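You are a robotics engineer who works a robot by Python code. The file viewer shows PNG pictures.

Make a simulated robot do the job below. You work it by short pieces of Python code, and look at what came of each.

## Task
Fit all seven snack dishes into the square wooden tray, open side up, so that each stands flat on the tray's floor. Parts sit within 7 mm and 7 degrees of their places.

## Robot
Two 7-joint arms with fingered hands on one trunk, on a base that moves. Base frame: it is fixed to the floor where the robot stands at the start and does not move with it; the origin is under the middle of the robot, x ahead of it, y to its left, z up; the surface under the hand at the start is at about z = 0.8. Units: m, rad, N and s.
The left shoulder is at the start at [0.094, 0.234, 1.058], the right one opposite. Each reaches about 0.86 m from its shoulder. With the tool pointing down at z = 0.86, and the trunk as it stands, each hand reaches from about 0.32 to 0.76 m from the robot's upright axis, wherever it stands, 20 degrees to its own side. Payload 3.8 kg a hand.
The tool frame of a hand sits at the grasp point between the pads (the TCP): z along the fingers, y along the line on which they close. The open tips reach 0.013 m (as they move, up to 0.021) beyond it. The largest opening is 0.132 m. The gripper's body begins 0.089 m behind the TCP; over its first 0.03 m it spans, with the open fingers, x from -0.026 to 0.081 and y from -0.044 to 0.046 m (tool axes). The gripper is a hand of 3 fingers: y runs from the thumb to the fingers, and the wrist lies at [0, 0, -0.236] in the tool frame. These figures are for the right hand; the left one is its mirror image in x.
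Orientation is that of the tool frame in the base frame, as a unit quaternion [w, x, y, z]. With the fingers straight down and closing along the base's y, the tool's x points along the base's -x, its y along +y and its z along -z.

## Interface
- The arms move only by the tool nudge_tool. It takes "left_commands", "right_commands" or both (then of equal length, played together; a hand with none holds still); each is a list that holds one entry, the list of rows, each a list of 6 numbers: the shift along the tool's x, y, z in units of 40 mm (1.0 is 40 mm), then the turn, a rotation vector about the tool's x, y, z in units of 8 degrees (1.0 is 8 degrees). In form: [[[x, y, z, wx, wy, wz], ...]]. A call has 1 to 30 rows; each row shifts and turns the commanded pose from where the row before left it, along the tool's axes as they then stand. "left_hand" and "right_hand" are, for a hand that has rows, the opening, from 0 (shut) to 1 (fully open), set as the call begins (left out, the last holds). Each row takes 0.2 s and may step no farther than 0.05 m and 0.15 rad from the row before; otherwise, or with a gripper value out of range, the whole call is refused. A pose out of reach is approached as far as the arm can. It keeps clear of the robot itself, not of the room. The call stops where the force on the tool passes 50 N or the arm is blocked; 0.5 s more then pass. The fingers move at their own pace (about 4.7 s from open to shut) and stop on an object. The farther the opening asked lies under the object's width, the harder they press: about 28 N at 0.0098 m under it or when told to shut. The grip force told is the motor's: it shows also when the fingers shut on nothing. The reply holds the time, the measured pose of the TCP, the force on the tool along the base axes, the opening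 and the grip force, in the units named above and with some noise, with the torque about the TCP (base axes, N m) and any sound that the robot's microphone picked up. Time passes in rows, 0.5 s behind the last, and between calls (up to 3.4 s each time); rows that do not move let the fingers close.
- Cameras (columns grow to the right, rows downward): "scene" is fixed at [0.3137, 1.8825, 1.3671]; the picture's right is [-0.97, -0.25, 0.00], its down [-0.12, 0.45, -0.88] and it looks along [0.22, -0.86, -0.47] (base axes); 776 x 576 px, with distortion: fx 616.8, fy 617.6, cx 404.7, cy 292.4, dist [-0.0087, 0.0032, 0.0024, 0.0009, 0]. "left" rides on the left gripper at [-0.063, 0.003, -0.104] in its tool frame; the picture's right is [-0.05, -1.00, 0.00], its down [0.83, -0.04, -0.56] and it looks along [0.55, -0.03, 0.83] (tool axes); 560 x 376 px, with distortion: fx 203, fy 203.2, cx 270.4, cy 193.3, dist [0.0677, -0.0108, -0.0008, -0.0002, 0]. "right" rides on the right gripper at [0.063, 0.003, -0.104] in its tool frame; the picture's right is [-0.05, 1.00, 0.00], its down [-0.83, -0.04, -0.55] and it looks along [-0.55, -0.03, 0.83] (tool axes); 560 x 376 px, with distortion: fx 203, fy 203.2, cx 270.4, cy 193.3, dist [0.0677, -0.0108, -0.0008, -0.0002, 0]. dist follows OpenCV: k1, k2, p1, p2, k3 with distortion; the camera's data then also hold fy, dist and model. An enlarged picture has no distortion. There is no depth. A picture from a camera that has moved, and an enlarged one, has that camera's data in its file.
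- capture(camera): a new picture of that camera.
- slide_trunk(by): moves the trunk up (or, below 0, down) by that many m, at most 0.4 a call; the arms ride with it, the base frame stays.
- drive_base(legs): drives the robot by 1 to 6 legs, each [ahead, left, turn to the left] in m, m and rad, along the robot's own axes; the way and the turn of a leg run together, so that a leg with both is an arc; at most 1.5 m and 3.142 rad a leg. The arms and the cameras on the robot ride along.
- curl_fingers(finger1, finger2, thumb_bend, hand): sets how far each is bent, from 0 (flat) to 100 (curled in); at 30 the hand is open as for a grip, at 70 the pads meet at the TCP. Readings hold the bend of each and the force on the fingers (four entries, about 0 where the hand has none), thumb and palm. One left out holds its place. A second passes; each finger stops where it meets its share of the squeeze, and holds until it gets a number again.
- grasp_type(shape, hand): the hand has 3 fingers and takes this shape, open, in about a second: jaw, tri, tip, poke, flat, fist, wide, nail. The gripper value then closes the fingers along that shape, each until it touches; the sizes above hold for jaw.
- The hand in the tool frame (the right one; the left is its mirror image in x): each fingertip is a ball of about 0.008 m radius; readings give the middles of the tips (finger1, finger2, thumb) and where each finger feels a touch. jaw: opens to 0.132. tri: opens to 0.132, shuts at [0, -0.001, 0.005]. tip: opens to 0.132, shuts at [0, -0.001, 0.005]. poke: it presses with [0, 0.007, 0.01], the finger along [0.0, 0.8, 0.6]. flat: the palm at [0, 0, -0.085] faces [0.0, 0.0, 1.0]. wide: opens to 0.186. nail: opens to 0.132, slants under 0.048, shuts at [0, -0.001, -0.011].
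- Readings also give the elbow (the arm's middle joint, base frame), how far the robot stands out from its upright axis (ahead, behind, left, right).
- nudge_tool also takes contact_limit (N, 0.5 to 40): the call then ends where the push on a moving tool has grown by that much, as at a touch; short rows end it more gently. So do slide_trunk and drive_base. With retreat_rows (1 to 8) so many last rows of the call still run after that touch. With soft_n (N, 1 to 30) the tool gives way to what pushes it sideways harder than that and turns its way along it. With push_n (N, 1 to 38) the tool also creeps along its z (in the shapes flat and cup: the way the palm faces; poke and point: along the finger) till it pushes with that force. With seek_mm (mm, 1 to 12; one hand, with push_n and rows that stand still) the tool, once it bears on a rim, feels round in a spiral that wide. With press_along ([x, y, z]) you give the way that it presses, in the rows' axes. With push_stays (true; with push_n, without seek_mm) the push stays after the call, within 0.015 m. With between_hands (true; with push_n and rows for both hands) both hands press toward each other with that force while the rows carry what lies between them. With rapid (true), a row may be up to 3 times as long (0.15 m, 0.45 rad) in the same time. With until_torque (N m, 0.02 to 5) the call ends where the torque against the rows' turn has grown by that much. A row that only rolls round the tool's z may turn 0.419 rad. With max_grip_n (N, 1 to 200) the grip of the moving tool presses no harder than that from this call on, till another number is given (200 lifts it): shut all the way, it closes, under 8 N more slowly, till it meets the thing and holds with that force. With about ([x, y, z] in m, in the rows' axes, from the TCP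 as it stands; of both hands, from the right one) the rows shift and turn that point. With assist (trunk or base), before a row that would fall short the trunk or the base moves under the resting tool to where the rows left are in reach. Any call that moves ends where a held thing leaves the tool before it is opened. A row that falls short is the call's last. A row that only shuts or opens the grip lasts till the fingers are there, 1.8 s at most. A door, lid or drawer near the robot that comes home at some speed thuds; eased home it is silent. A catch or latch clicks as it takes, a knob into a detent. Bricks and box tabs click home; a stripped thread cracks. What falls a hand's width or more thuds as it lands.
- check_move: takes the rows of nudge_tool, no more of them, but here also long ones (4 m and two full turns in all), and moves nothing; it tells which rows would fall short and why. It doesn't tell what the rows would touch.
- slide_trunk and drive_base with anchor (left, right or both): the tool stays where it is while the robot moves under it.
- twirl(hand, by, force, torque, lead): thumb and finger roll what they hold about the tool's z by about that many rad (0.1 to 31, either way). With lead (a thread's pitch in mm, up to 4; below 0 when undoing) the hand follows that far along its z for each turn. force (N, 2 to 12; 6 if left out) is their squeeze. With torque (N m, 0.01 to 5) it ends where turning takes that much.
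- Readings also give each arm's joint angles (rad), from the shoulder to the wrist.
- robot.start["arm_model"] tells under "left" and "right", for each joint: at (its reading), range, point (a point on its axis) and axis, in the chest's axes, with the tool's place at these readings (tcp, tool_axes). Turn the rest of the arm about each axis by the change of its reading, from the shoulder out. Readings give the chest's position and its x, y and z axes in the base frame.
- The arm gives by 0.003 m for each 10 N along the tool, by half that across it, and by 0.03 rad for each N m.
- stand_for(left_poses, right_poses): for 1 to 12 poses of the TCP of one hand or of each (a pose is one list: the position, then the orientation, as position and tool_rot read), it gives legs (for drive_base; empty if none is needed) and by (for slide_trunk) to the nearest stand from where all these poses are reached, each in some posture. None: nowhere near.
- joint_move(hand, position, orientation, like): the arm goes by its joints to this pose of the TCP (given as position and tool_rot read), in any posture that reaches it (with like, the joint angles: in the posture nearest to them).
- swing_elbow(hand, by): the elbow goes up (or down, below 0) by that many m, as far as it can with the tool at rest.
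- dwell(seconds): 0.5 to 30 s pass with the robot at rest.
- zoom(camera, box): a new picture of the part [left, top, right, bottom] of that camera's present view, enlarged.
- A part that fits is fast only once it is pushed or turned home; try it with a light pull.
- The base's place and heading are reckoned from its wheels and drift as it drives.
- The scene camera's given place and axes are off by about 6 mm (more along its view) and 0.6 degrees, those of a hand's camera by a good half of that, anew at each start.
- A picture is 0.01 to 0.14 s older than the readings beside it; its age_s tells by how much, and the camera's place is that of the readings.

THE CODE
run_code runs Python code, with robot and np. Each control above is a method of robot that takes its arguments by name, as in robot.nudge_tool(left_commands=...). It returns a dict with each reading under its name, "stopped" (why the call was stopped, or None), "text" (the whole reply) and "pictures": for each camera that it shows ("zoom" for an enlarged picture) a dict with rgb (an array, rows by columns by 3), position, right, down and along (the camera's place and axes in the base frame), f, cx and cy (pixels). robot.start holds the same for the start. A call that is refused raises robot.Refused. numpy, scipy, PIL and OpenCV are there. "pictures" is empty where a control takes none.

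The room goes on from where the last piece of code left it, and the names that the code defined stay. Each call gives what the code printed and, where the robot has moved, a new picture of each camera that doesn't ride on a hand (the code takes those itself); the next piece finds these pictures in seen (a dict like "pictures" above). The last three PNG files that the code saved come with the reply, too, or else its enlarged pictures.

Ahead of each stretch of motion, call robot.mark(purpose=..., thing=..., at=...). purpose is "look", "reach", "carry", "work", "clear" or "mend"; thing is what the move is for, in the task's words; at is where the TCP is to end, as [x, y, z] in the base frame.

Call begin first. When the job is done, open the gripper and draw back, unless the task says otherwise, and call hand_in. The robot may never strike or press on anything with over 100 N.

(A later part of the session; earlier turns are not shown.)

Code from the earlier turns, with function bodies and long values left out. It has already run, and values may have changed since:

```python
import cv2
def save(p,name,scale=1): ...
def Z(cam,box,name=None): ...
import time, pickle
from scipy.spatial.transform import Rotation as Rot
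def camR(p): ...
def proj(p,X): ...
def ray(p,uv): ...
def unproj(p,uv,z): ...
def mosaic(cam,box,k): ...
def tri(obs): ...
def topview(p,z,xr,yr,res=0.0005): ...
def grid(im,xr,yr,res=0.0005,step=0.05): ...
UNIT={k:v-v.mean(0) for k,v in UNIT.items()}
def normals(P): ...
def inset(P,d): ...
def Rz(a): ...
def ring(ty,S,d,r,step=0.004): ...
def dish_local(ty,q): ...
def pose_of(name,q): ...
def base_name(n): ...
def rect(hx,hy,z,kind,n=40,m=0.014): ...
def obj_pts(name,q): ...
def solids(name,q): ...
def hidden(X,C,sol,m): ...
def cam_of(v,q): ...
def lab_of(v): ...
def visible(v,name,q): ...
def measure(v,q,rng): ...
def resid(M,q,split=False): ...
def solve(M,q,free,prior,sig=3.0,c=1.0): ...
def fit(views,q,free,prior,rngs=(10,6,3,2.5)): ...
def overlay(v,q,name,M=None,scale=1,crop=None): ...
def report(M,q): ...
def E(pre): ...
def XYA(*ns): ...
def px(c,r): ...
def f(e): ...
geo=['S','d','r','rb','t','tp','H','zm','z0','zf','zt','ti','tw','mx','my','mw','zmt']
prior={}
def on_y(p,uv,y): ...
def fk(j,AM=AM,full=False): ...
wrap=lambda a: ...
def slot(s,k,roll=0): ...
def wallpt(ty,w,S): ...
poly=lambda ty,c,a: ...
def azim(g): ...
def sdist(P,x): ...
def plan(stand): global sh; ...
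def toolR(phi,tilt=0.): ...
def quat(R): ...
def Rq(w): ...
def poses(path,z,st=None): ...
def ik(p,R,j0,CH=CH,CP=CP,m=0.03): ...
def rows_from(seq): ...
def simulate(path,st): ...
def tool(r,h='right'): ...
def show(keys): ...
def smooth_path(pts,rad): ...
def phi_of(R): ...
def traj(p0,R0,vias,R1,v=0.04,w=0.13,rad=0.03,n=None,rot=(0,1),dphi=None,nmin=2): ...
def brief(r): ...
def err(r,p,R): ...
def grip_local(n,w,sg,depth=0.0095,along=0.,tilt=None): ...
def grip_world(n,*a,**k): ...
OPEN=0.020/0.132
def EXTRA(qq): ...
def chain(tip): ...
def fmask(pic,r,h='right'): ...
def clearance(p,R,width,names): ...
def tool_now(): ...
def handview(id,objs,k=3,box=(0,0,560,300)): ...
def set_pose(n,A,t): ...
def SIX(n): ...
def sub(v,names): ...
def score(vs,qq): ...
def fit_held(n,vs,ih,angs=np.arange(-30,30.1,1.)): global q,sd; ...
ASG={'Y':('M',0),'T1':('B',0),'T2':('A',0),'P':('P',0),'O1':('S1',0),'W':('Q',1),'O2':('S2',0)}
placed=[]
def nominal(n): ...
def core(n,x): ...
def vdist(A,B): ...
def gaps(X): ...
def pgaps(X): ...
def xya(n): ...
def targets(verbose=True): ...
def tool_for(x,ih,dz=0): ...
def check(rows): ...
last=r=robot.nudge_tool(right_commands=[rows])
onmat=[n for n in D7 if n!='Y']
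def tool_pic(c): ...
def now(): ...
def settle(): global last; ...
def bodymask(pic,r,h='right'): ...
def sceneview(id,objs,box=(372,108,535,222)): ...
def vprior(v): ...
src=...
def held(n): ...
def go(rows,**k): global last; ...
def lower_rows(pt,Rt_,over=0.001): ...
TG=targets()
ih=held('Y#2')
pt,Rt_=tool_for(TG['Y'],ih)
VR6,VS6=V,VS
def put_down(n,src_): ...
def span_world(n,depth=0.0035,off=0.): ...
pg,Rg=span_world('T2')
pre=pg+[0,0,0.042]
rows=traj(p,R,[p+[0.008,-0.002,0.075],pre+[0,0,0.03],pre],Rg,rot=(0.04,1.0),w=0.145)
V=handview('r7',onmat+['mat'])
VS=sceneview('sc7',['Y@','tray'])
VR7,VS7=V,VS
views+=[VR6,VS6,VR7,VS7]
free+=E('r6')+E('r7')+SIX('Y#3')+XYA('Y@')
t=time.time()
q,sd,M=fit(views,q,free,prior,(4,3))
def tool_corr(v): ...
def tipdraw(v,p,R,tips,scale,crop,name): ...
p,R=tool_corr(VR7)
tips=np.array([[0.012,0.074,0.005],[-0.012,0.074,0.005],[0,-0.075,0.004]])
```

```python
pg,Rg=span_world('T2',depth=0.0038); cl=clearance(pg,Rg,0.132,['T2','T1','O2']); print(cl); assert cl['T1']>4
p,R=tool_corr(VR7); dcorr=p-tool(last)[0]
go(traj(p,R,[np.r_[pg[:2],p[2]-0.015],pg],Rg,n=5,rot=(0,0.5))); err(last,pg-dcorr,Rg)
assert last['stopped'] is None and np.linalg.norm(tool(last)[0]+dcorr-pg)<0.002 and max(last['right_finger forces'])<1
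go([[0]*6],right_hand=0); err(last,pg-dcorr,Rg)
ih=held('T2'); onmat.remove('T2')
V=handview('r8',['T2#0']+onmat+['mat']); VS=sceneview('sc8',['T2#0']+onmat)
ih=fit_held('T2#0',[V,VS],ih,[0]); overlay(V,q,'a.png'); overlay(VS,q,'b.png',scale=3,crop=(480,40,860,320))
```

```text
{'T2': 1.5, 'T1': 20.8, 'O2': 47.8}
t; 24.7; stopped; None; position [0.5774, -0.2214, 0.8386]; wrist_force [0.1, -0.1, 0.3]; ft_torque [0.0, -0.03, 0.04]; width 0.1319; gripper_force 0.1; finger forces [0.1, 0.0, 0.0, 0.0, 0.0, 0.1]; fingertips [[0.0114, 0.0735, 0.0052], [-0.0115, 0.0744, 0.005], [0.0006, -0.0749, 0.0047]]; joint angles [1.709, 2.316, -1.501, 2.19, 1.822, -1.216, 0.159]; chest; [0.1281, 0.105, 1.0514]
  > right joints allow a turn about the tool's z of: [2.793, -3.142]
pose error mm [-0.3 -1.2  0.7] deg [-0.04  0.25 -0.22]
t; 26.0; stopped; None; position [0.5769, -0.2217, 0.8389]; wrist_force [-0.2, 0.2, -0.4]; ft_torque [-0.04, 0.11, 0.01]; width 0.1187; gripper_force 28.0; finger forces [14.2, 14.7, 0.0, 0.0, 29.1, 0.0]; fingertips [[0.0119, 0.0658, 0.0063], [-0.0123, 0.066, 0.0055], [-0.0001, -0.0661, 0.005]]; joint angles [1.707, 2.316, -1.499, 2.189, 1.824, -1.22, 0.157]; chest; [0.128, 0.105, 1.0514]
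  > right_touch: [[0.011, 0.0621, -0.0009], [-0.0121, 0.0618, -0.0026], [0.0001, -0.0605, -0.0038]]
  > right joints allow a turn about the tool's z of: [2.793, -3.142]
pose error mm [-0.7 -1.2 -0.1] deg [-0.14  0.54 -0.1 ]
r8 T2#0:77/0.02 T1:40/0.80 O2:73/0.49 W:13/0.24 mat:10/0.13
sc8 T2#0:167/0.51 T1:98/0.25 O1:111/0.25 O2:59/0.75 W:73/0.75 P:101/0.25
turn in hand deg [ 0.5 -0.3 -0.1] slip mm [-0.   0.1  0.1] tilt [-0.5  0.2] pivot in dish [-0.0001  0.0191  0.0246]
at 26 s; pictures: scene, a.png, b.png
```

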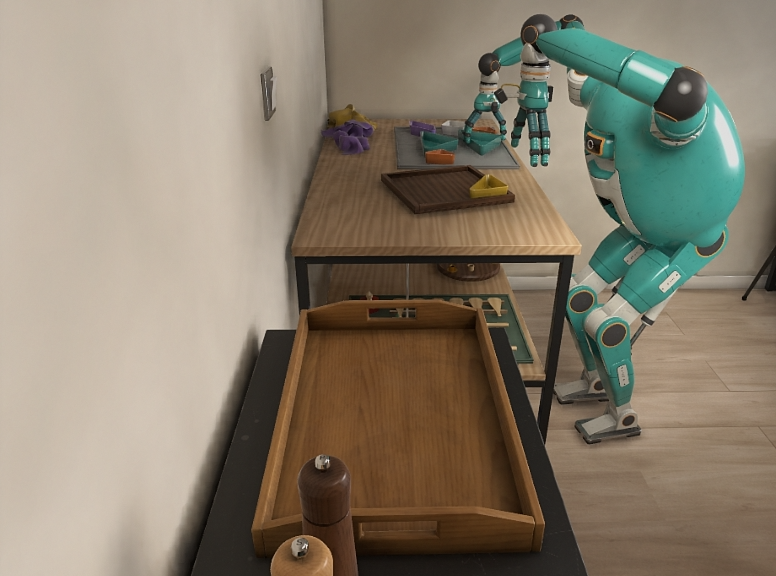

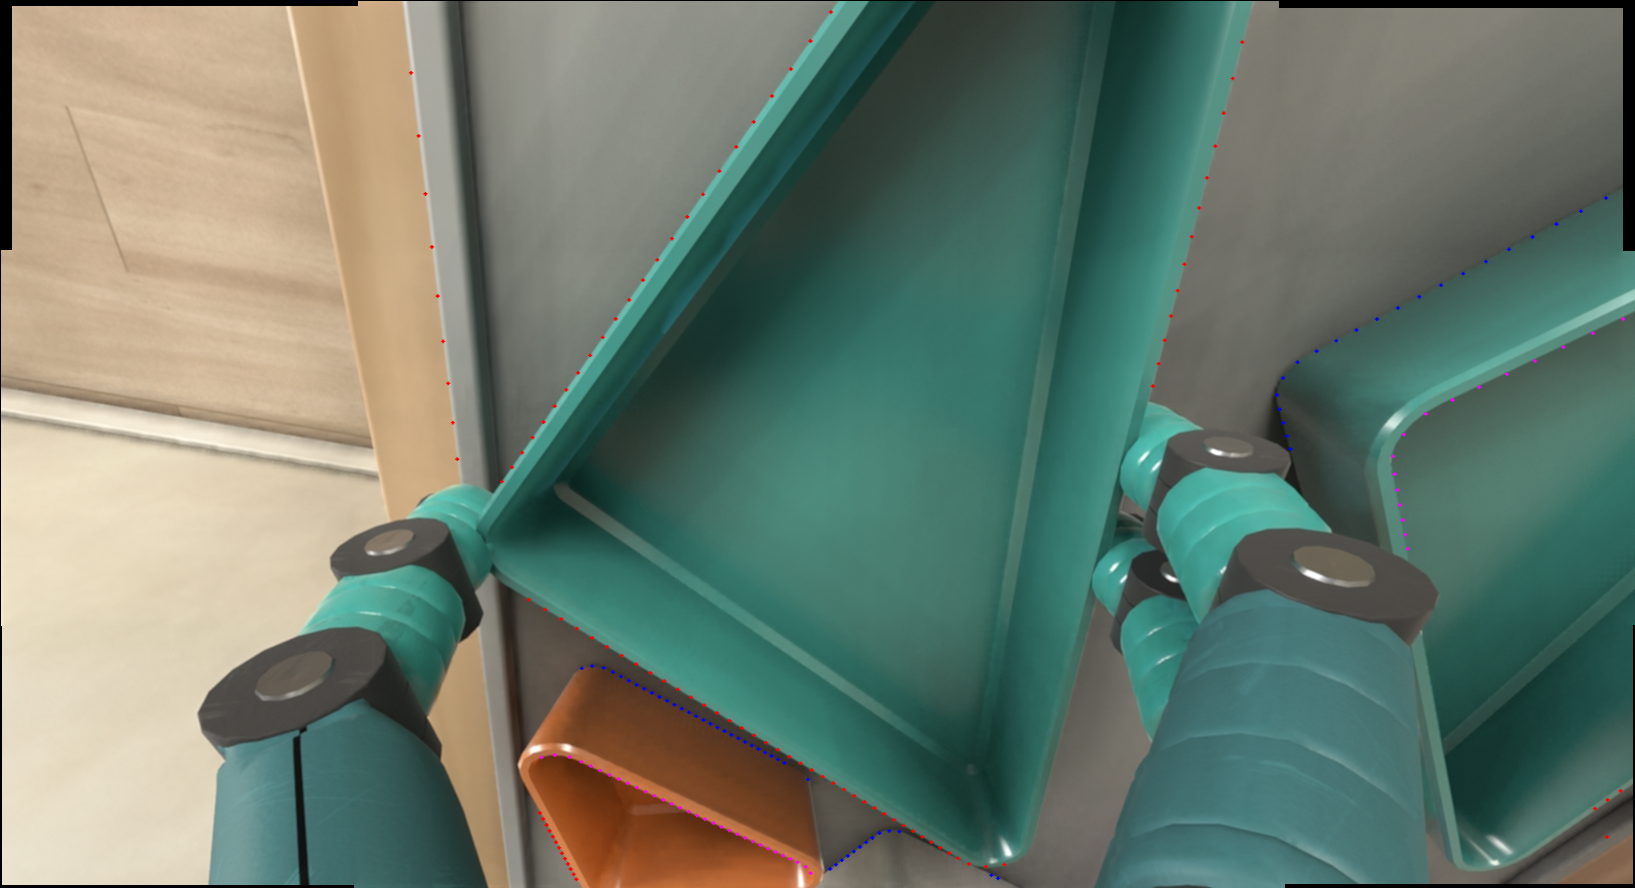

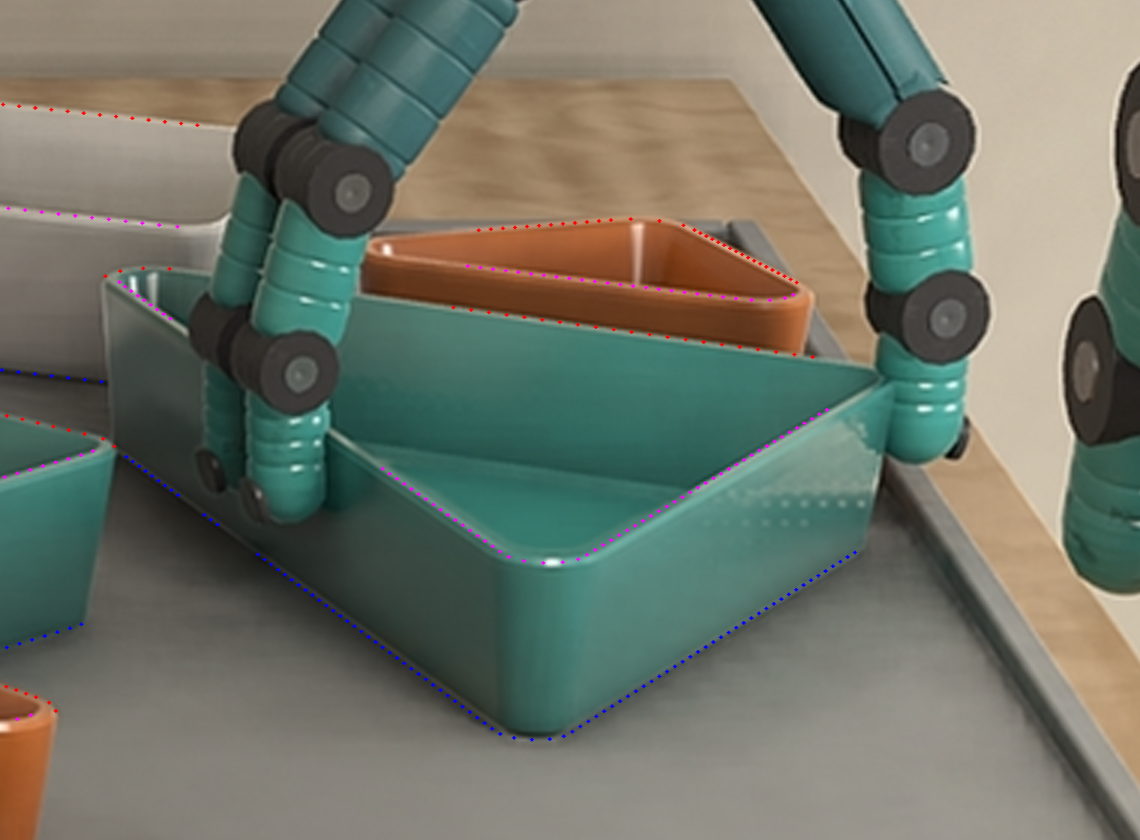

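```python
TG=targets(); pt,Rt_=tool_for(TG['T2'],ih)
robot.mark(purpose='carry',thing='large teal snack dish',at=pt.tolist())
p,R=tool(last); go(traj(p,R,[p+[0,0,0.052]],R,n=5))
V=handview('r9',['T2#1']+onmat+['mat']); VS=sceneview('sc9',['T2#1']+onmat,box=(372,95,535,222))
ih=fit_held('T2#1',[V,VS],ih,np.arange(-4,5.)); overlay(V,q,'a.png',scale=0.7); overlay(VS,q,'b.png')
```

```text
{'Y-W': 2.6, 'Y-P': 2.5, 'T1-T2': 2.7, 'T1-O2': 3.0, 'T1-W': 2.9, 'T2-O1': 2.9, 'T2-P': 2.9, 'O1-W': 2.8, 'O1-P': 2.7, 'O2-W': 2.9, 'Y-wall': 0.0, 'T1-wall': 1.5, 'T2-wall': 1.5, 'O2-wall': 1.9, 'W-wall': 7.6, 'P-wall': 1.9}
t; 27.3; stopped; None; position [0.5768, -0.2215, 0.892]; wrist_force [-1.0, -0.2, -2.5]; ft_torque [-0.03, 0.06, -0.03]; width 0.1174; gripper_force 28.4; finger forces [14.9, 15.4, 0.0, 0.0, 30.2, 0.0]; fingertips [[0.0119, 0.0658, 0.0063], [-0.0123, 0.066, 0.0055], [-0.0005, -0.0672, 0.0048]]; joint angles [1.773, 2.358, -1.379, 2.162, 1.911, -1.393, 0.136]; chest; [0.1283, 0.105, 1.0509]
  > right_touch: [[0.0104, 0.0615, 0.0002], [-0.0116, 0.0609, -0.0009], [0.0007, -0.0611, -0.0023]]
  > right joints allow a turn about the tool's z of: [2.967, -3.142]
r9 T2#1:77/0.24 T1:70/0.75 O2:39/0.51 W:29/0.75 mat:48/0.37
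sc9 T2#1:190/0.43 T1:98/0.25 O1:110/0.25 O2:24/0.63 W:94/0.50 P:101/0.25
turn in hand deg [-0.1  0.1 -0. ] slip mm [-0.3 -0.8  0.1] tilt [-0.3  0. ] pivot in dish [0.0001 0.0183 0.0247]
at 27 s; pictures: scene, a.png, b.png
```

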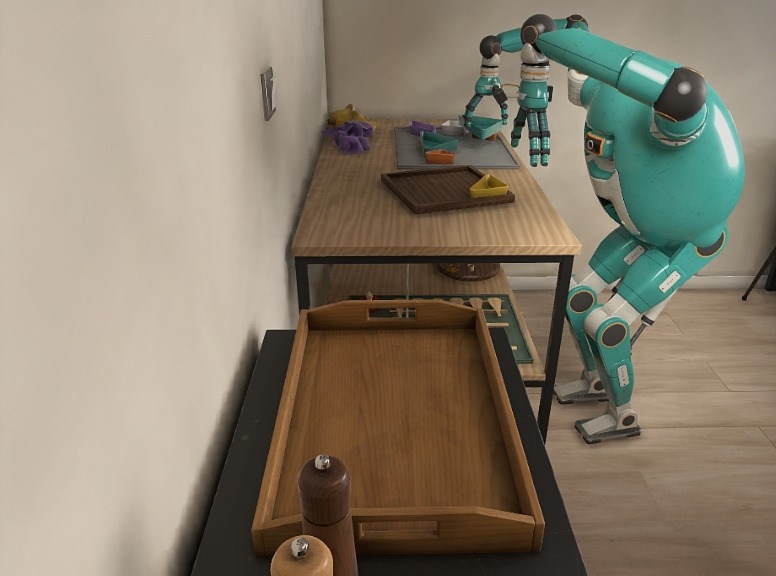

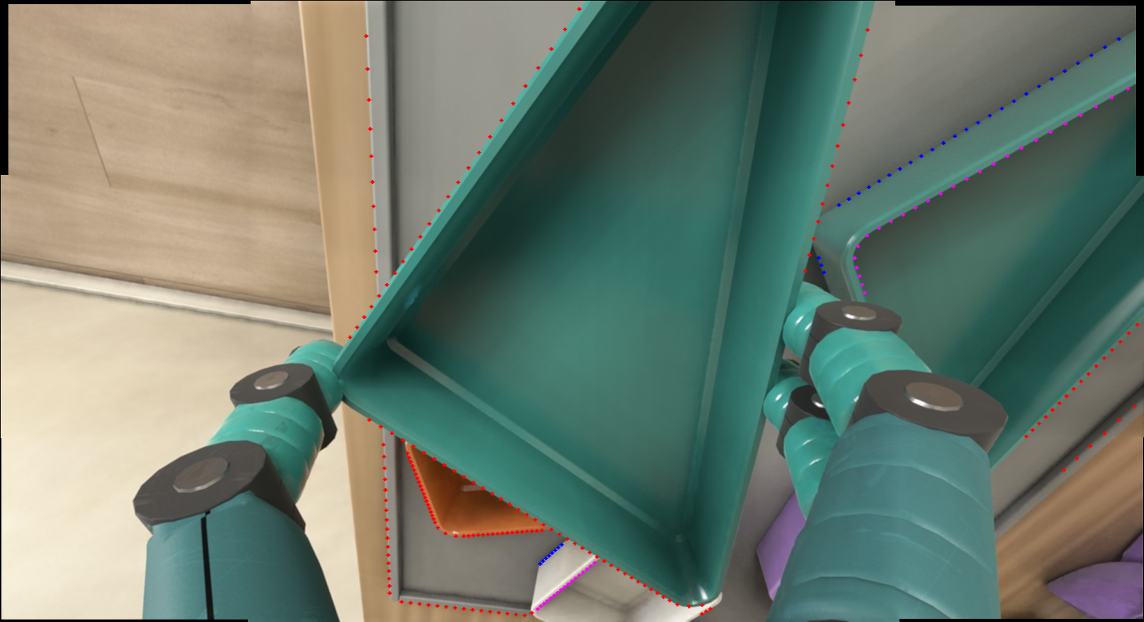

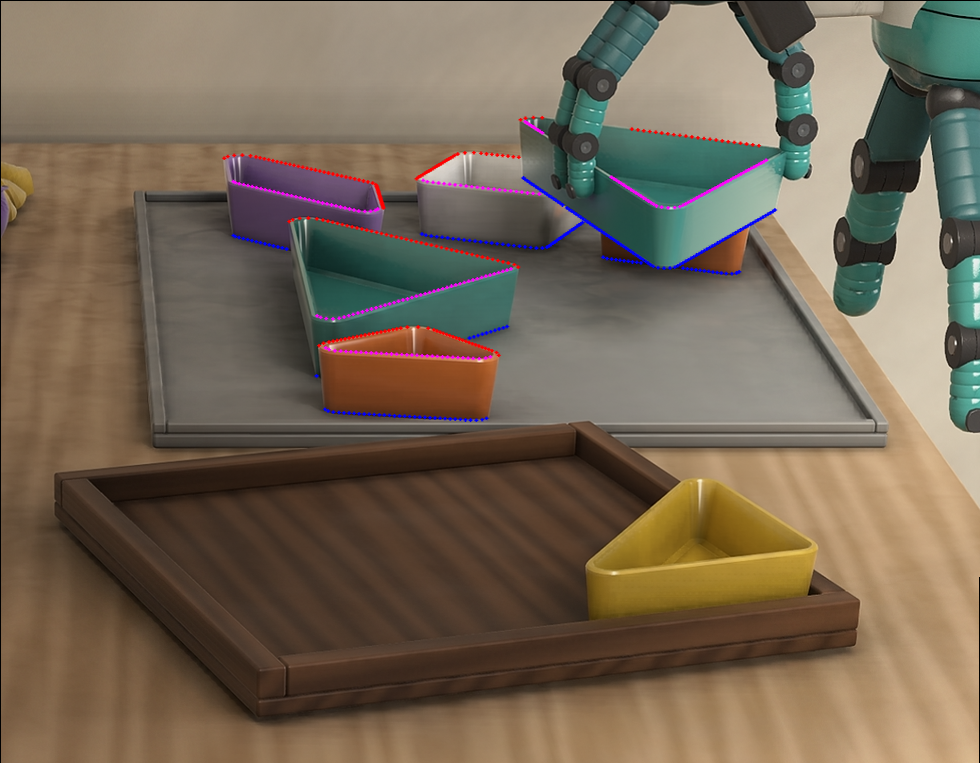

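```python
def carry_rows(ph,Rh,zc,lift=False,dphi=None):
    p,R=tool(last); vias=([[p[0],p[1],zc]] if lift else [np.r_[p[:2]+(ph-p)[:2]*0.15,zc]])+[[ph[0],ph[1],zc],ph]
    L=np.linalg.norm(np.diff([p]+vias,axis=0),axis=1).sum()
    return traj(p,R,vias,Rh,rot=(0.04/L if lift else 0,1-0.012/L),rad=0.025,dphi=dphi)
ph,Rh=tool_for(TG['T2'],ih,0.026); rows=carry_rows(ph,Rh,0.905); print(len(rows)); check(rows)
go(rows); err(last,ph,Rh)
def look_held(n,k,ih,angs=np.arange(-4,5.),extra=()):
    global V,VS
    PL=[x+'@' for x in placed]
    V=handview('r%d'%k,[n]+PL+['tray']+list(extra),box=(0,0,560,376)); VS=sceneview('sc%d'%k,[n]+PL+['tray'])
    VV[k]=(V,VS); return fit_held(n,[V,VS],ih,angs)
VV={}
ih=look_held('T2#2',10,ih,extra=['O1','mat']); show(E('r10'))
overlay(V,q,'a.png'); overlay(VS,q,'b.png',scale=1.5)
```

```text
17
t; 31.2; stopped; None; position [0.6534, 0.2086, 0.8661]; wrist_force [-0.6, -0.1, -2.8]; ft_torque [0.09, 0.06, -0.02]; width 0.1173; gripper_force 27.9; finger forces [14.8, 15.4, 0.0, 0.0, 30.0, 0.0]; fingertips [[0.0119, 0.0658, 0.0063], [-0.0123, 0.066, 0.0055], [-0.0005, -0.0672, 0.0048]]; joint angles [1.993, 0.991, -1.257, 1.567, 1.653, -1.614, 2.443]; chest; [0.1271, 0.1055, 1.0498]
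  > right_touch: [[0.0114, 0.0604, 0.0006], [-0.0121, 0.0617, -0.0008], [0.0004, -0.0605, -0.0031]]
  > right joints allow a turn about the tool's z of: [0.524, -5.411]
pose error mm [-3.2  0.6 -1.5] deg [-0.12 -0.07  0.39]
r10 T2#2:76/0.22 Y@:51/1.28 tray:38/1.48 O1:23/0.22 mat:46/1.03
sc10 T2#2:176/0.33 Y@:105/0.00 tray:185/0.25
turn in hand deg [-0.5  0.3 -0.1] slip mm [-0.7  0.7 -0.1] tilt [-0.3 -0.6] pivot in dish [0.0008 0.019  0.0246]
r10.e0 0.0006(0.3) | r10.e1 0.0005(0.3) | r10.e2 -0.0001(0.2) | r10.e3 -0.0005(0.9) | r10.e4 0.0008(0.8) | r10.e5 0.0004(0.9)
at 31 s; pictures: scene, a.png, b.png
```

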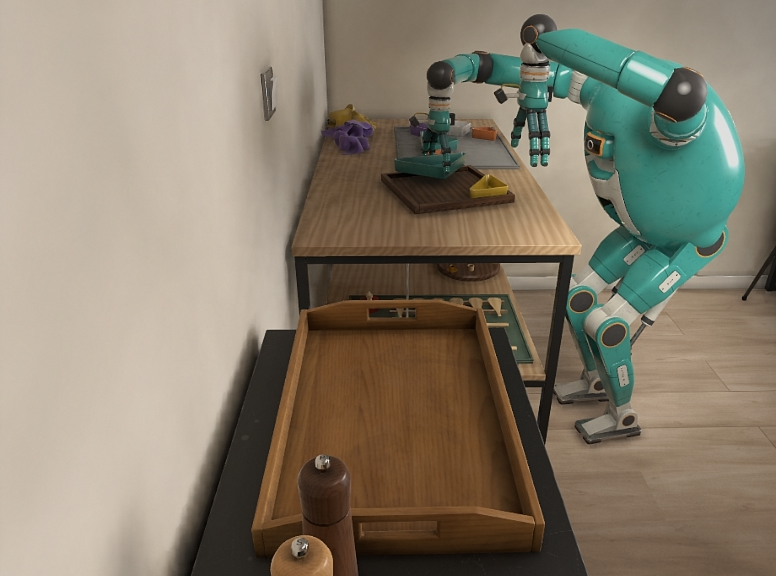

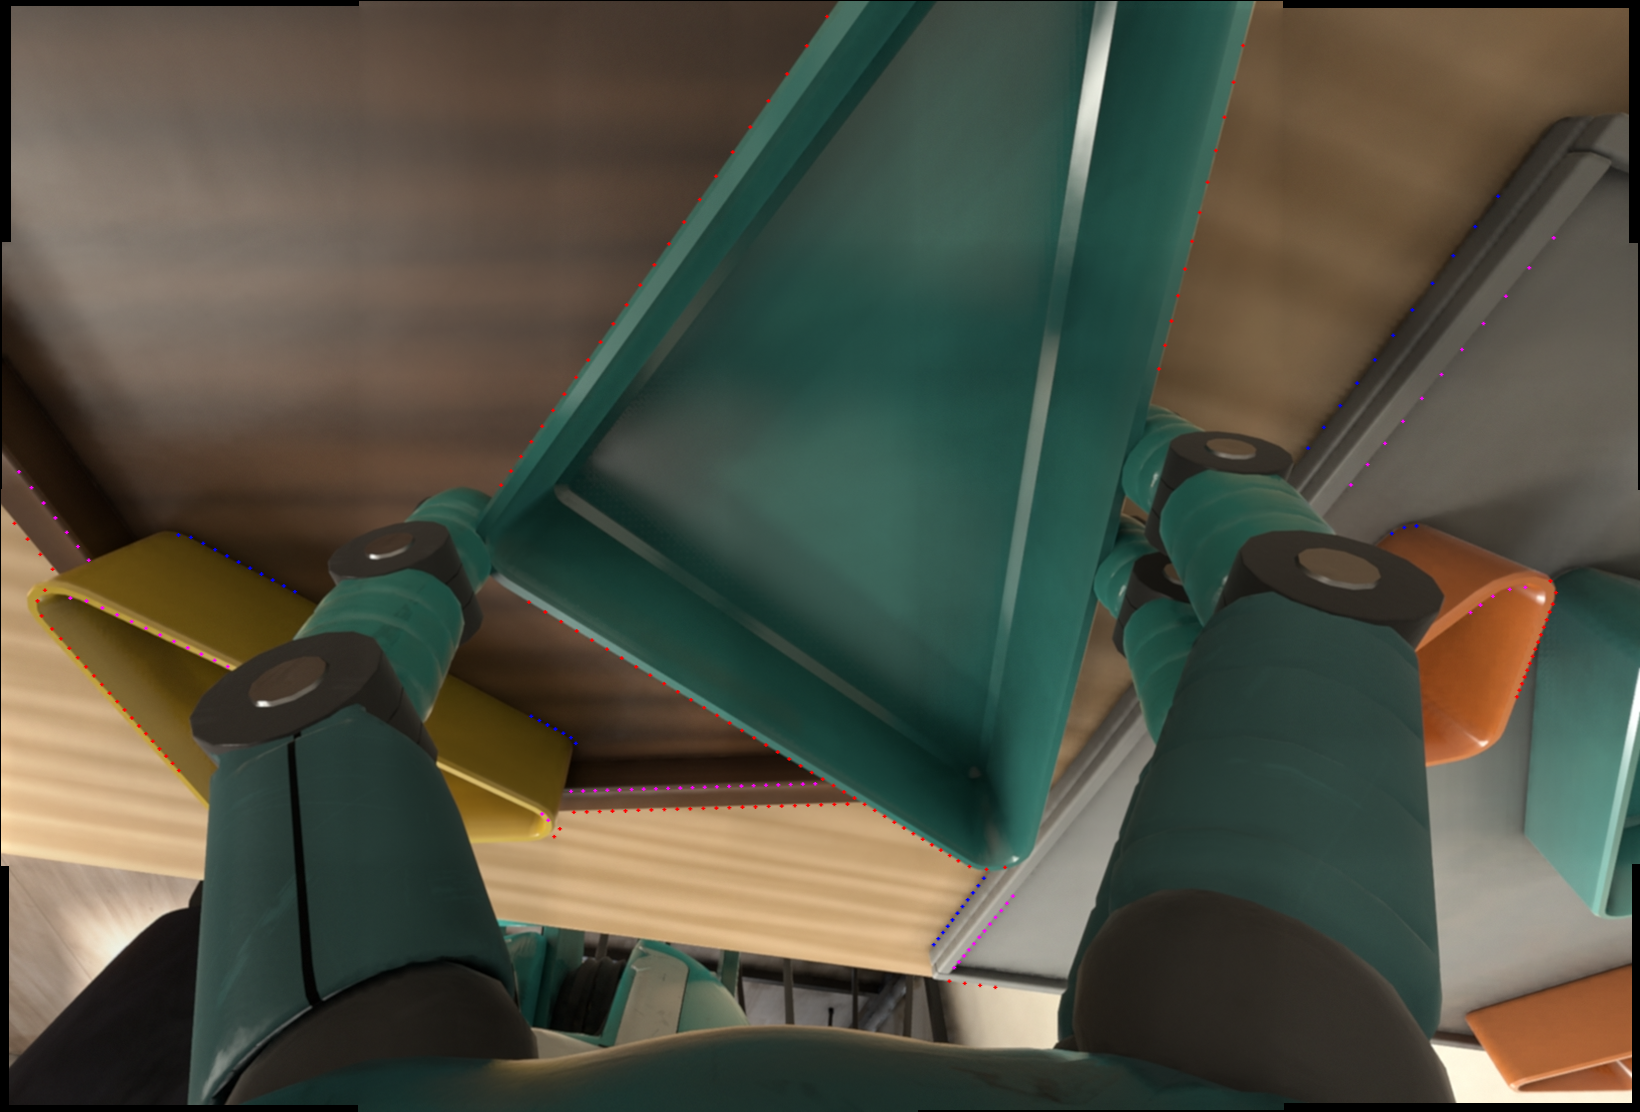

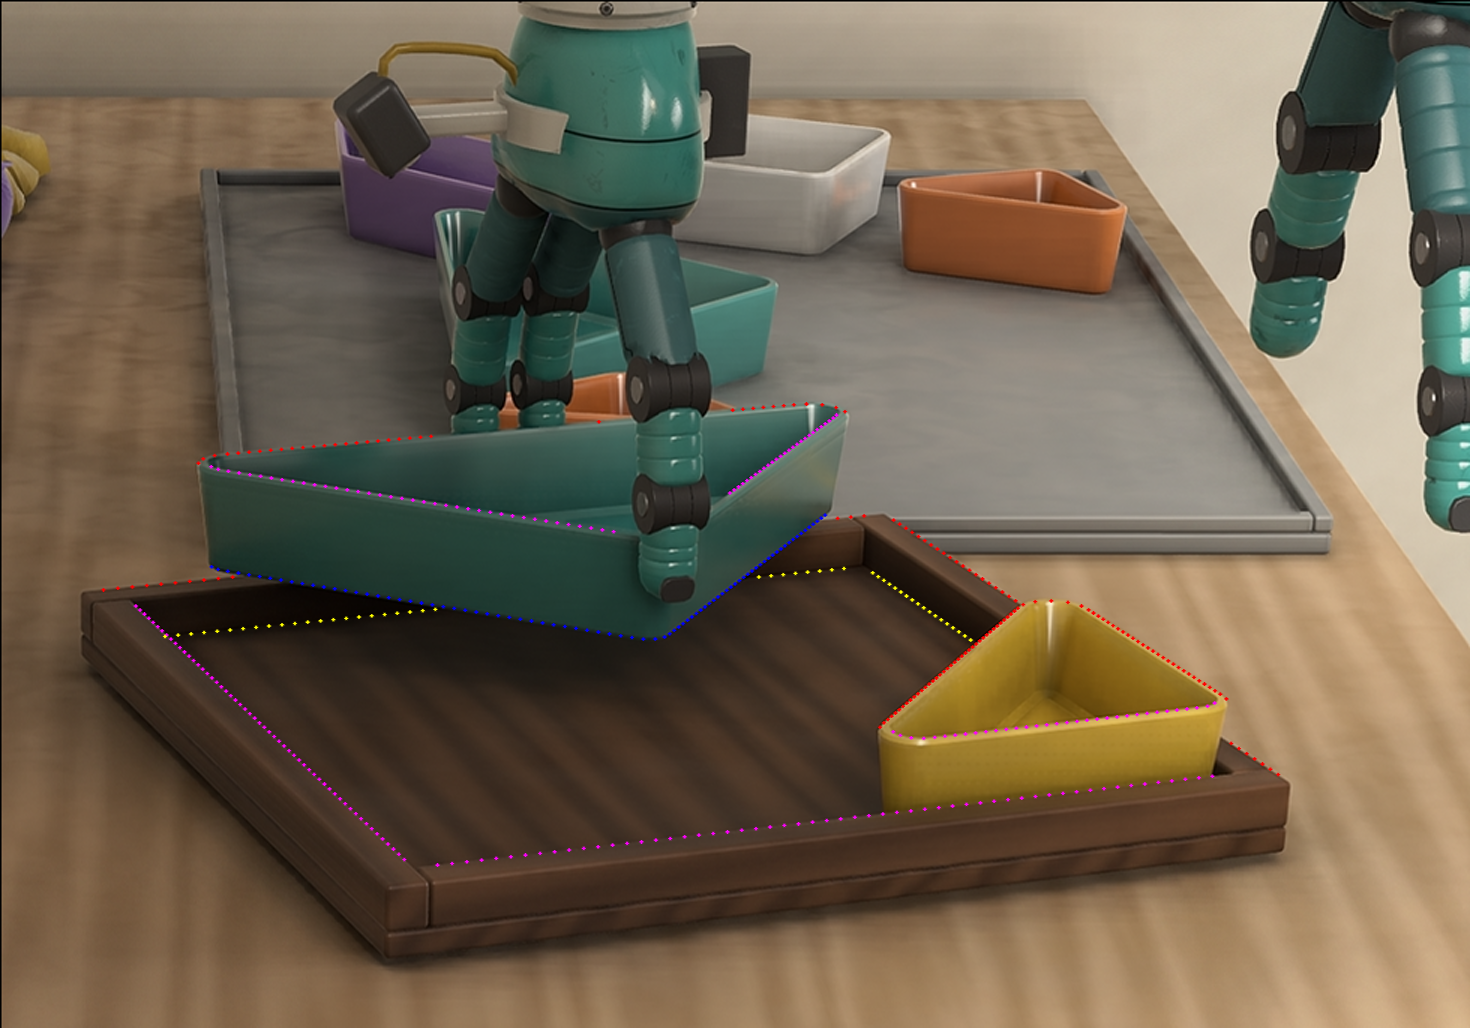

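```python
src=src.replace("rect(h,h,q['zf'],3)","rect(h,h,q['zfe'],3)"); open('fitlib.py','w').write(src); exec(src); q['zfe']=q['zf']; q['zf']+=0.0006; q['Y@.y']+=0.0015
for v in (VR6,VS6): v['objs']=['Y@3' if n=='Y#3' else n for n in v['objs']]
for s in('.x','.y','.a'): q['Y@3'+s]=q['Y#3'+s]
free=[k for k in free if not k.startswith('Y#3')]+XYA('Y@3')+['zfe']+E('r10')+SIX('T2#2')
views+=[V,sub(VS,['T2#2'])]
t=time.time(); q,sd,M=fit(views,q,free,prior,(6,4,3)); print(time.time()-t)
show(geo+['zfe']+XYA('tray','s0','Y@','Y@3')+E('right')+SIX('T2#2')); report(M,q)
for v in views:
    if v['pic']['cam']!='scene': print(v['id'],np.round([q[k]*1000 for k in E(v['id'])],2))
TG=targets(); ih=held('T2#2'); pt,Rt_=tool_for(TG['T2'],ih); err(last,pt,Rt_)
print('tip bottom over tray wall mm',(((np.array(last['right_fingertips'])@Rt_.T+pt)[:,2]-0.008-q['zt'])*1000).round(1))
```

```text
23.384402751922607
S 0.2590(1.0) | d 0.0010(0.2) | r 0.0111(0.1) | rb 0.0071(0.4) | t 0.0034(0.2) | tp 0.0040(0.2) | H 0.0329(0.3) | zm 0.8095(1.5) | z0 0.8008(1.5) | zf 0.8124(1.5) | zt 0.8254(1.4) | ti 0.2579(0.4) | tw 0.0129(0.2) | mx 0.1860(0.4) | my 0.2493(0.5) | mw 0.0062(0.3) | zmt 0.8141(1.5) | zfe 0.8117(1.5) | tray.x 0.6159(0.4) | tray.y 0.2635(0.4) | tray.a 0.5999(1.6) | s0.x 0.0004(0.6) | s0.y -0.0008(0.9) | s0.a 0.0025(1.2) | Y@.x 0.4949(0.5) | Y@.y 0.2849(0.6) | Y@.a 1.3910(6.3) | Y@3.x 0.4952(0.5) | Y@3.y 0.2850(0.5) | Y@3.a 1.3923(4.1) | right.e0 0.0016(0.4) | right.e1 0.0034(0.8) | right.e2 -0.0004(1.2) | right.e3 0.0020(1.0) | right.e4 -0.0025(1.0) | right.e5 -0.0005(1.3) | T2#2.x 0.6629(0.4) | T2#2.y 0.1910(0.5) | T2#2.z 0.8366(1.4) | T2#2.a 0.6065(3.8) | T2#2.rx -0.0062(4.1) | T2#2.ry -0.0084(3.7)
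r0 T1:223/0.23 T2:183/0.25 Y:147/0.24 O1:80/0.26 O2:107/0.26 W:105/0.24 P:131/0.25 mat:218/0.23 tray:84/0.49
l0 Y:163/0.25 O1:30/0.28 T2:57/0.25 mat:89/0.26 tray:253/0.28
sc0 T1:97/0.27 T2:178/0.29 Y:134/0.26 O1:96/0.24 O2:76/0.47 W:88/0.47 P:101/0.27 mat:86/0.27 tray:303/0.30
r1 Y:66/0.25 O1:108/0.23 T1:181/0.20 mat:109/0.25 tray:293/0.49
l1 Y:83/0.47 mat:37/0.19 tray:153/0.23
r2 T1:75/0.35 T2:81/0.24 Y:81/0.26 O2:36/0.44 mat:56/0.28 tray:51/0.30
r3 T1:28/0.46 T2:34/0.54 Y#0:72/0.22 mat:35/0.29 tray:25/0.49
r4 Y#1:90/0.23 T1:51/0.34 T2:74/0.22 O2:14/0.30 mat:28/0.22 tray:67/0.28
sc4 Y#1:137/0.24
r5 Y#2:89/0.53 tray:41/1.60
sc5 Y#2:87/0.30
r6 Y@3:95/0.34 tray:42/0.72
sc6 Y@3:52/0.53
r7 T1:65/0.51 T2:123/0.25 O2:108/0.27 W:79/0.23 mat:42/0.48
sc7 Y@:105/0.04
r10 T2#2:76/0.24 Y@:54/0.28 tray:53/0.50 O1:25/0.18 mat:49/0.79
sc10 T2#2:181/0.27
r0 [ 0.14 -0.27  0.22  0.32  0.38  0.15]
l0 [ 0.16 -0.01 -0.17 -0.03  0.54  0.08]
r1 [ 0.11 -0.21 -0.25  0.15 -0.11  0.04]
l1 [-0.16  0.04  0.16  0.11 -0.57  0.08]
r2 [ 0.03 -0.03 -0.15  0.05 -0.18 -0.27]
r3 [ 0.32  0.01  0.51 -0.01  0.12  0.15]
r4 [ 0.09 -0.3  -0.38  0.3   0.16 -0.12]
r5 [-0.42 -0.01  0.18  0.03 -0.25  0.04]
r6 [-0.26 -0.04  0.26  0.   -0.14 -0.06]
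r7 [-0.11  0.56 -0.05 -0.29 -0.21 -0.05]
r10 [ 0.14  0.41 -0.34 -0.44  0.09  0.08]
{'Y-W': 2.7, 'Y-P': 2.7, 'T1-T2': 2.8, 'T1-O2': 3.0, 'T1-W': 3.1, 'T2-O1': 3.0, 'T2-P': 3.1, 'O1-W': 2.9, 'O1-P': 2.7, 'O2-W': 2.9, 'Y-wall': 1.2, 'T1-wall': 1.6, 'T2-wall': 1.6, 'O2-wall': 1.9, 'W-wall': 7.6, 'P-wall': 1.9}
pose error mm [-3.6 -0.7 24. ] deg [-0.36 -0.48  0.39]
tip bottom over tray wall mm [0.3 1.  3. ]
at 31 s; pictures: none, as the robot has not moved
```

```python
go(lower_rows(pt,Rt_),contact_limit=5); err(last,pt,Rt_)
ih=look_held('T2#3',11,ih,angs=[0],extra=['O1','mat'])
def status(n,h):
    print('off target mm,mm,mrad',(np.r_[(xya(h)-TG[n])[:2],wrap(xya(h)[2]-TG[n][2])]*1000).round(1),'z',round((q[h+'.z']-q['zf'])*1000,1)); pgaps({**{x:xya(x+'@') for x in placed},n:xya(h)})
status('T2','T2#3'); overlay(V,q,'a.png',scale=0.7); overlay(VS,q,'b.png',scale=1.5)
```

```text
t; 33.3; stopped; None; position [0.6578, 0.2086, 0.8407]; wrist_force [0.9, 0.2, -1.0]; ft_torque [0.13, 0.09, 0.0]; width 0.1173; gripper_force 28.4; finger forces [15.1, 15.5, 0.0, 0.0, 29.7, 0.0]; fingertips [[0.0119, 0.0658, 0.0063], [-0.0123, 0.066, 0.0055], [-0.0005, -0.0672, 0.0048]]; joint angles [1.953, 0.979, -1.267, 1.553, 1.621, -1.576, 2.44]; chest; [0.1271, 0.1055, 1.0498]
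  > right_touch: [[0.0107, 0.0602, -0.0011], [-0.0122, 0.061, -0.0012], [-0.0004, -0.0615, -0.0027]]
  > right joints allow a turn about the tool's z of: [0.524, -5.411]
pose error mm [2.1 0.3 1. ] deg [-0.33 -0.4  -0.19]
r11 T2#3:76/0.21 Y@:39/0.46 tray:59/1.05 O1:19/1.77 mat:31/2.25
sc11 T2#3:177/0.36 Y@:105/0.25 tray:165/0.25
turn in hand deg [-0.1  0.2  0.1] slip mm [-0.3 -0.4  0.6] tilt [-0.3 -0.6] pivot in dish [0.001  0.0184 0.0248]
off target mm,mm,mrad [ 1.8  0.2 -5.5] z 0.6
{'Y-wall': 1.2, 'T2-wall': 0.2}
at 33 s; pictures: scene, a.png, b.png
```

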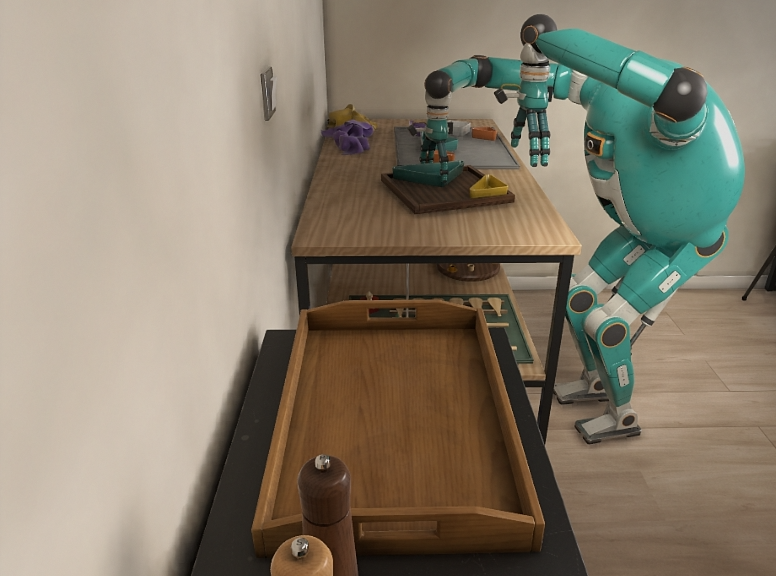

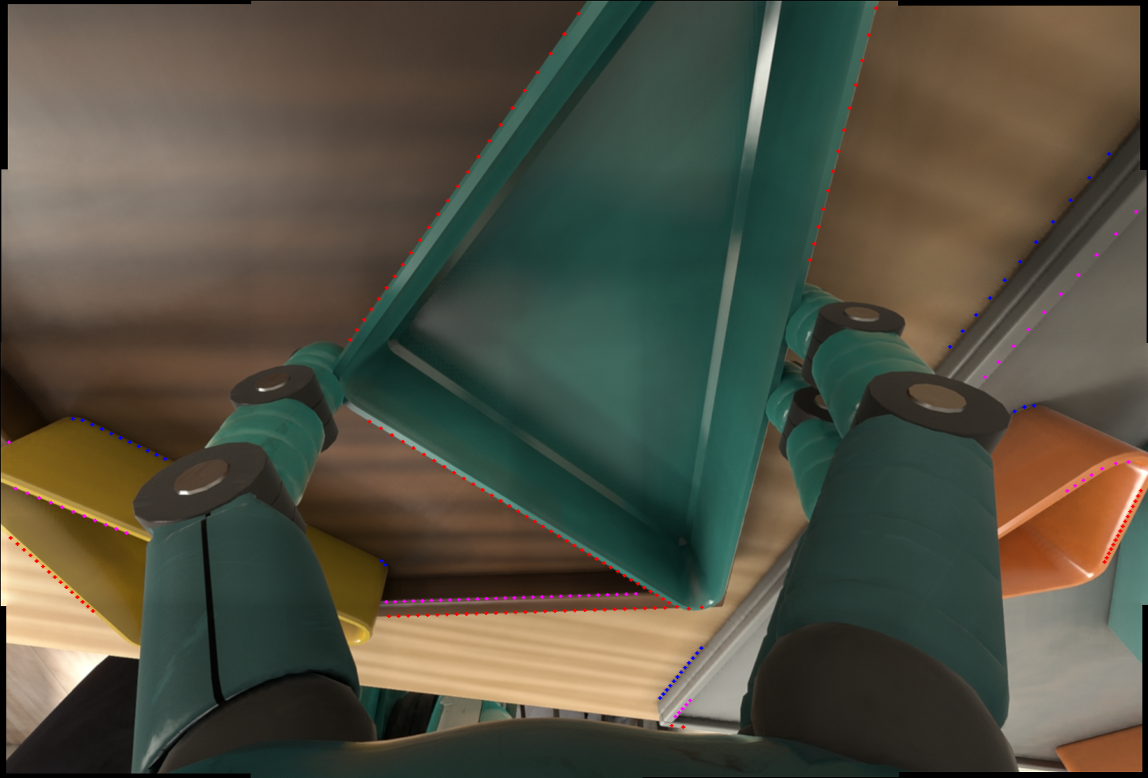

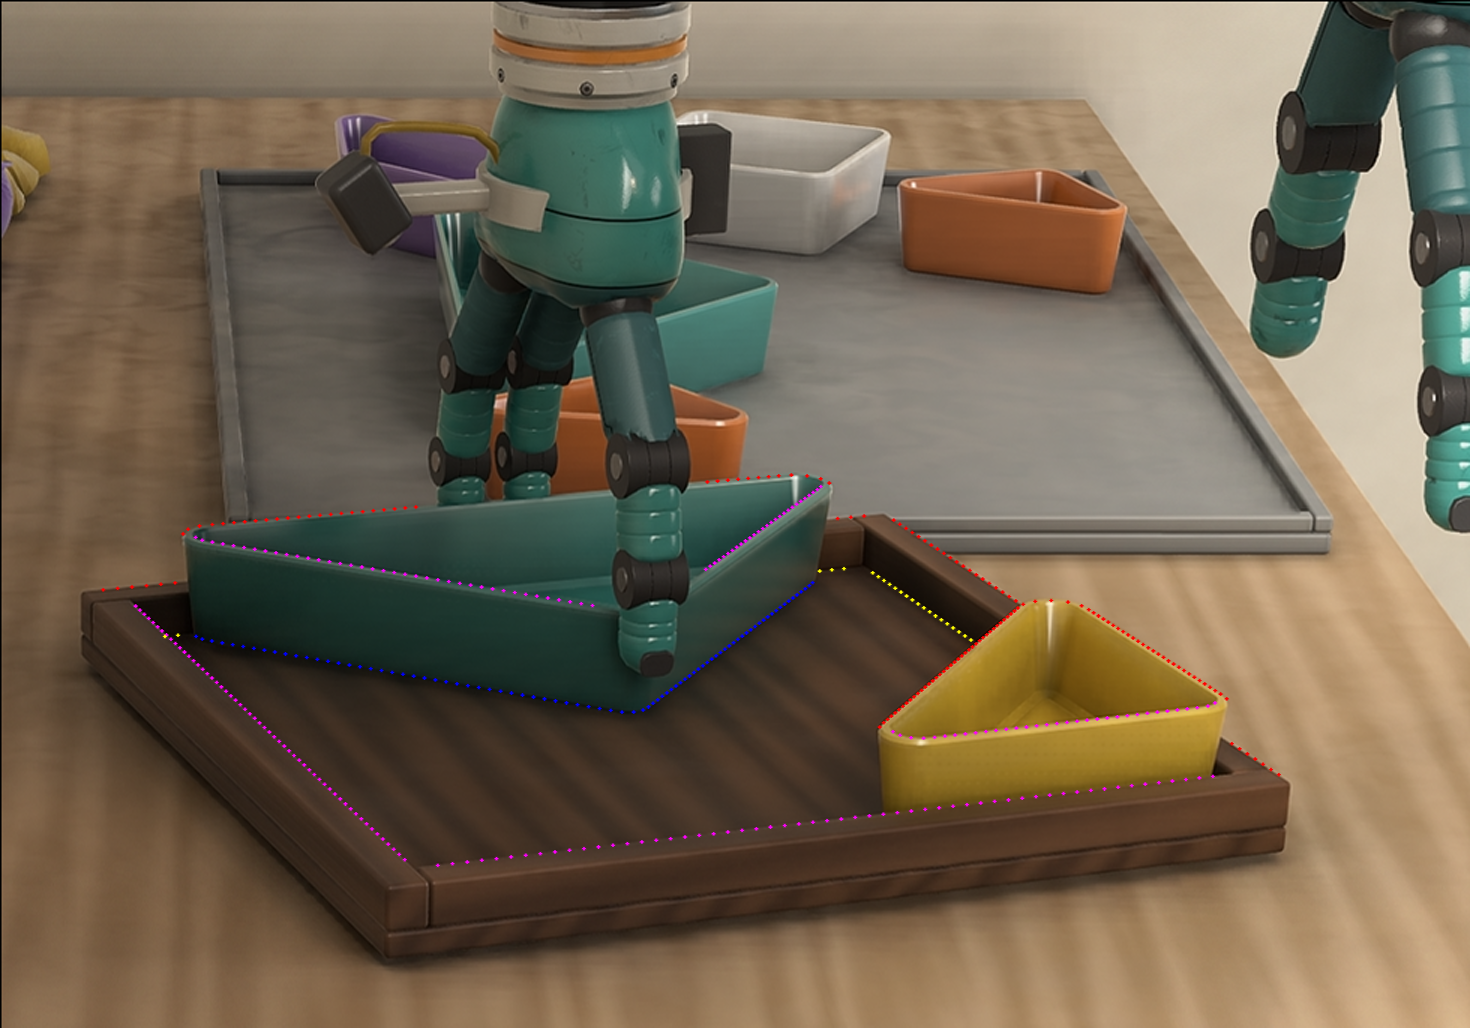

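```python
import re, json
def cmd_tips(n=6):
    p,R=tool(last); acc=[]
    for i in range(n):
        d=np.ones(3)*((i+.5)/n-.5)*0.001; t=robot.check_move(right_commands=[[[*map(float,R.T@d/0.04),0,0,0]]])['text']
        acc.append(np.array(json.loads(t.split('(base frame): ')[-1].split('\n')[0]))-d)
    return np.mean(acc,0)
def cmd_off():
    p,R=tool(last); return (cmd_tips()-(np.array(last['right_fingertips'])@R.T+p)).mean(0)
print('commanded - actual',cmd_off()*1000)
p,R=tool(last); go(rows_from([(p,R),(p+[-0.0012,-0.0006,-0.0007],R)])); err(last,pt,Rt_)
p,R=tool(last); set_pose('T2#4',R@ih[0],R@ih[1]+p); status('T2','T2#4'); put_down('T2','T2#4')
robot.mark(purpose='clear',thing='large teal snack dish',at=p.tolist())
go([[0]*6]*2,right_hand=1.0)
assert last['right_width']>0.13
pg,Rg=span_world('T1',depth=0.003,off=0.004); print(pg,Rg[:,0],np.degrees(phi_of(Rg)))
q['T1@.x'],q['T1@.y'],q['T1@.a']=targets()['T1']
for off in (0,0.002,0.003,0.004,0.005):
    a,b=span_world('T1@',depth=0.003,off=off); print(off,[clearance(a,b,w,['T2@']) for w in (0.116,0.124,0.132)])
```

```text
commanded - actual [-0.23603462  0.54070146 -0.42359539]
t; 33.7; stopped; None; position [0.6569, 0.208, 0.8416]; wrist_force [1.3, -0.8, -0.5]; ft_torque [0.08, 0.04, -0.03]; width 0.1173; gripper_force 28.0; finger forces [15.1, 15.3, 0.1, 0.0, 29.8, 0.1]; fingertips [[0.0119, 0.0658, 0.0063], [-0.0123, 0.066, 0.0055], [-0.0005, -0.0672, 0.0048]]; joint angles [1.951, 0.981, -1.264, 1.559, 1.621, -1.573, 2.442]; chest; [0.1271, 0.1055, 1.0498]
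  > right_touch: [[0.0122, 0.0614, -0.0009], [-0.0122, 0.0609, 0.0], [-0.0009, -0.0608, -0.0025]]
  > right joints allow a turn about the tool's z of: [0.524, -5.411]
pose error mm [ 0.2 -0.  -0.3] deg [ 0.03 -0.24 -0.07]
off target mm,mm,mrad [-0.2  0.2 -3.4] z -0.8
{'Y-wall': 1.2, 'T2-wall': 1.5}
t; 35.1; stopped; None; position [0.6563, 0.2099, 0.8402]; wrist_force [-0.2, -1.2, -0.4]; ft_torque [-0.03, -0.02, 0.01]; width 0.1318; gripper_force 0.1; finger forces [0.0, 0.0, 0.0, 0.1, 0.0, 0.0]; fingertips [[0.0124, 0.0741, 0.0046], [-0.012, 0.0742, 0.0048], [0.0, -0.075, 0.004]]; joint angles [1.948, 0.981, -1.265, 1.559, 1.621, -1.571, 2.442]; chest; [0.127, 0.1055, 1.0498]
  > right joints allow a turn about the tool's z of: [0.524, -5.411]
[ 0.71563597 -0.13491161  0.83937909] [-0.2893897   0.95721137  0.        ] 16.821421898222667
{'Y-W': 2.7, 'Y-P': 2.6, 'T2-T1': 2.6, 'T2-O1': 2.9, 'T2-P': 2.8, 'T1-O2': 2.9, 'T1-W': 3.1, 'O1-W': 2.9, 'O1-P': 2.7, 'O2-W': 2.9, 'Y-wall': 1.2, 'T2-wall': 1.5, 'T1-wall': 1.5, 'O2-wall': 1.9, 'W-wall': 7.5, 'P-wall': 1.9}
0 [{'T2@': -1.5}, {'T2@': -1.6}, {'T2@': -0.3}]
0.002 [{'T2@': 0.4}, {'T2@': 0.4}, {'T2@': 1.6}]
0.003 [{'T2@': 1.4}, {'T2@': 1.3}, {'T2@': 2.4}]
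0.004 [{'T2@': 2.4}, {'T2@': 2.3}, {'T2@': 3.3}]
0.005 [{'T2@': 3.4}, {'T2@': 3.3}, {'T2@': 4.2}]
at 35 s; pictures: scene
```

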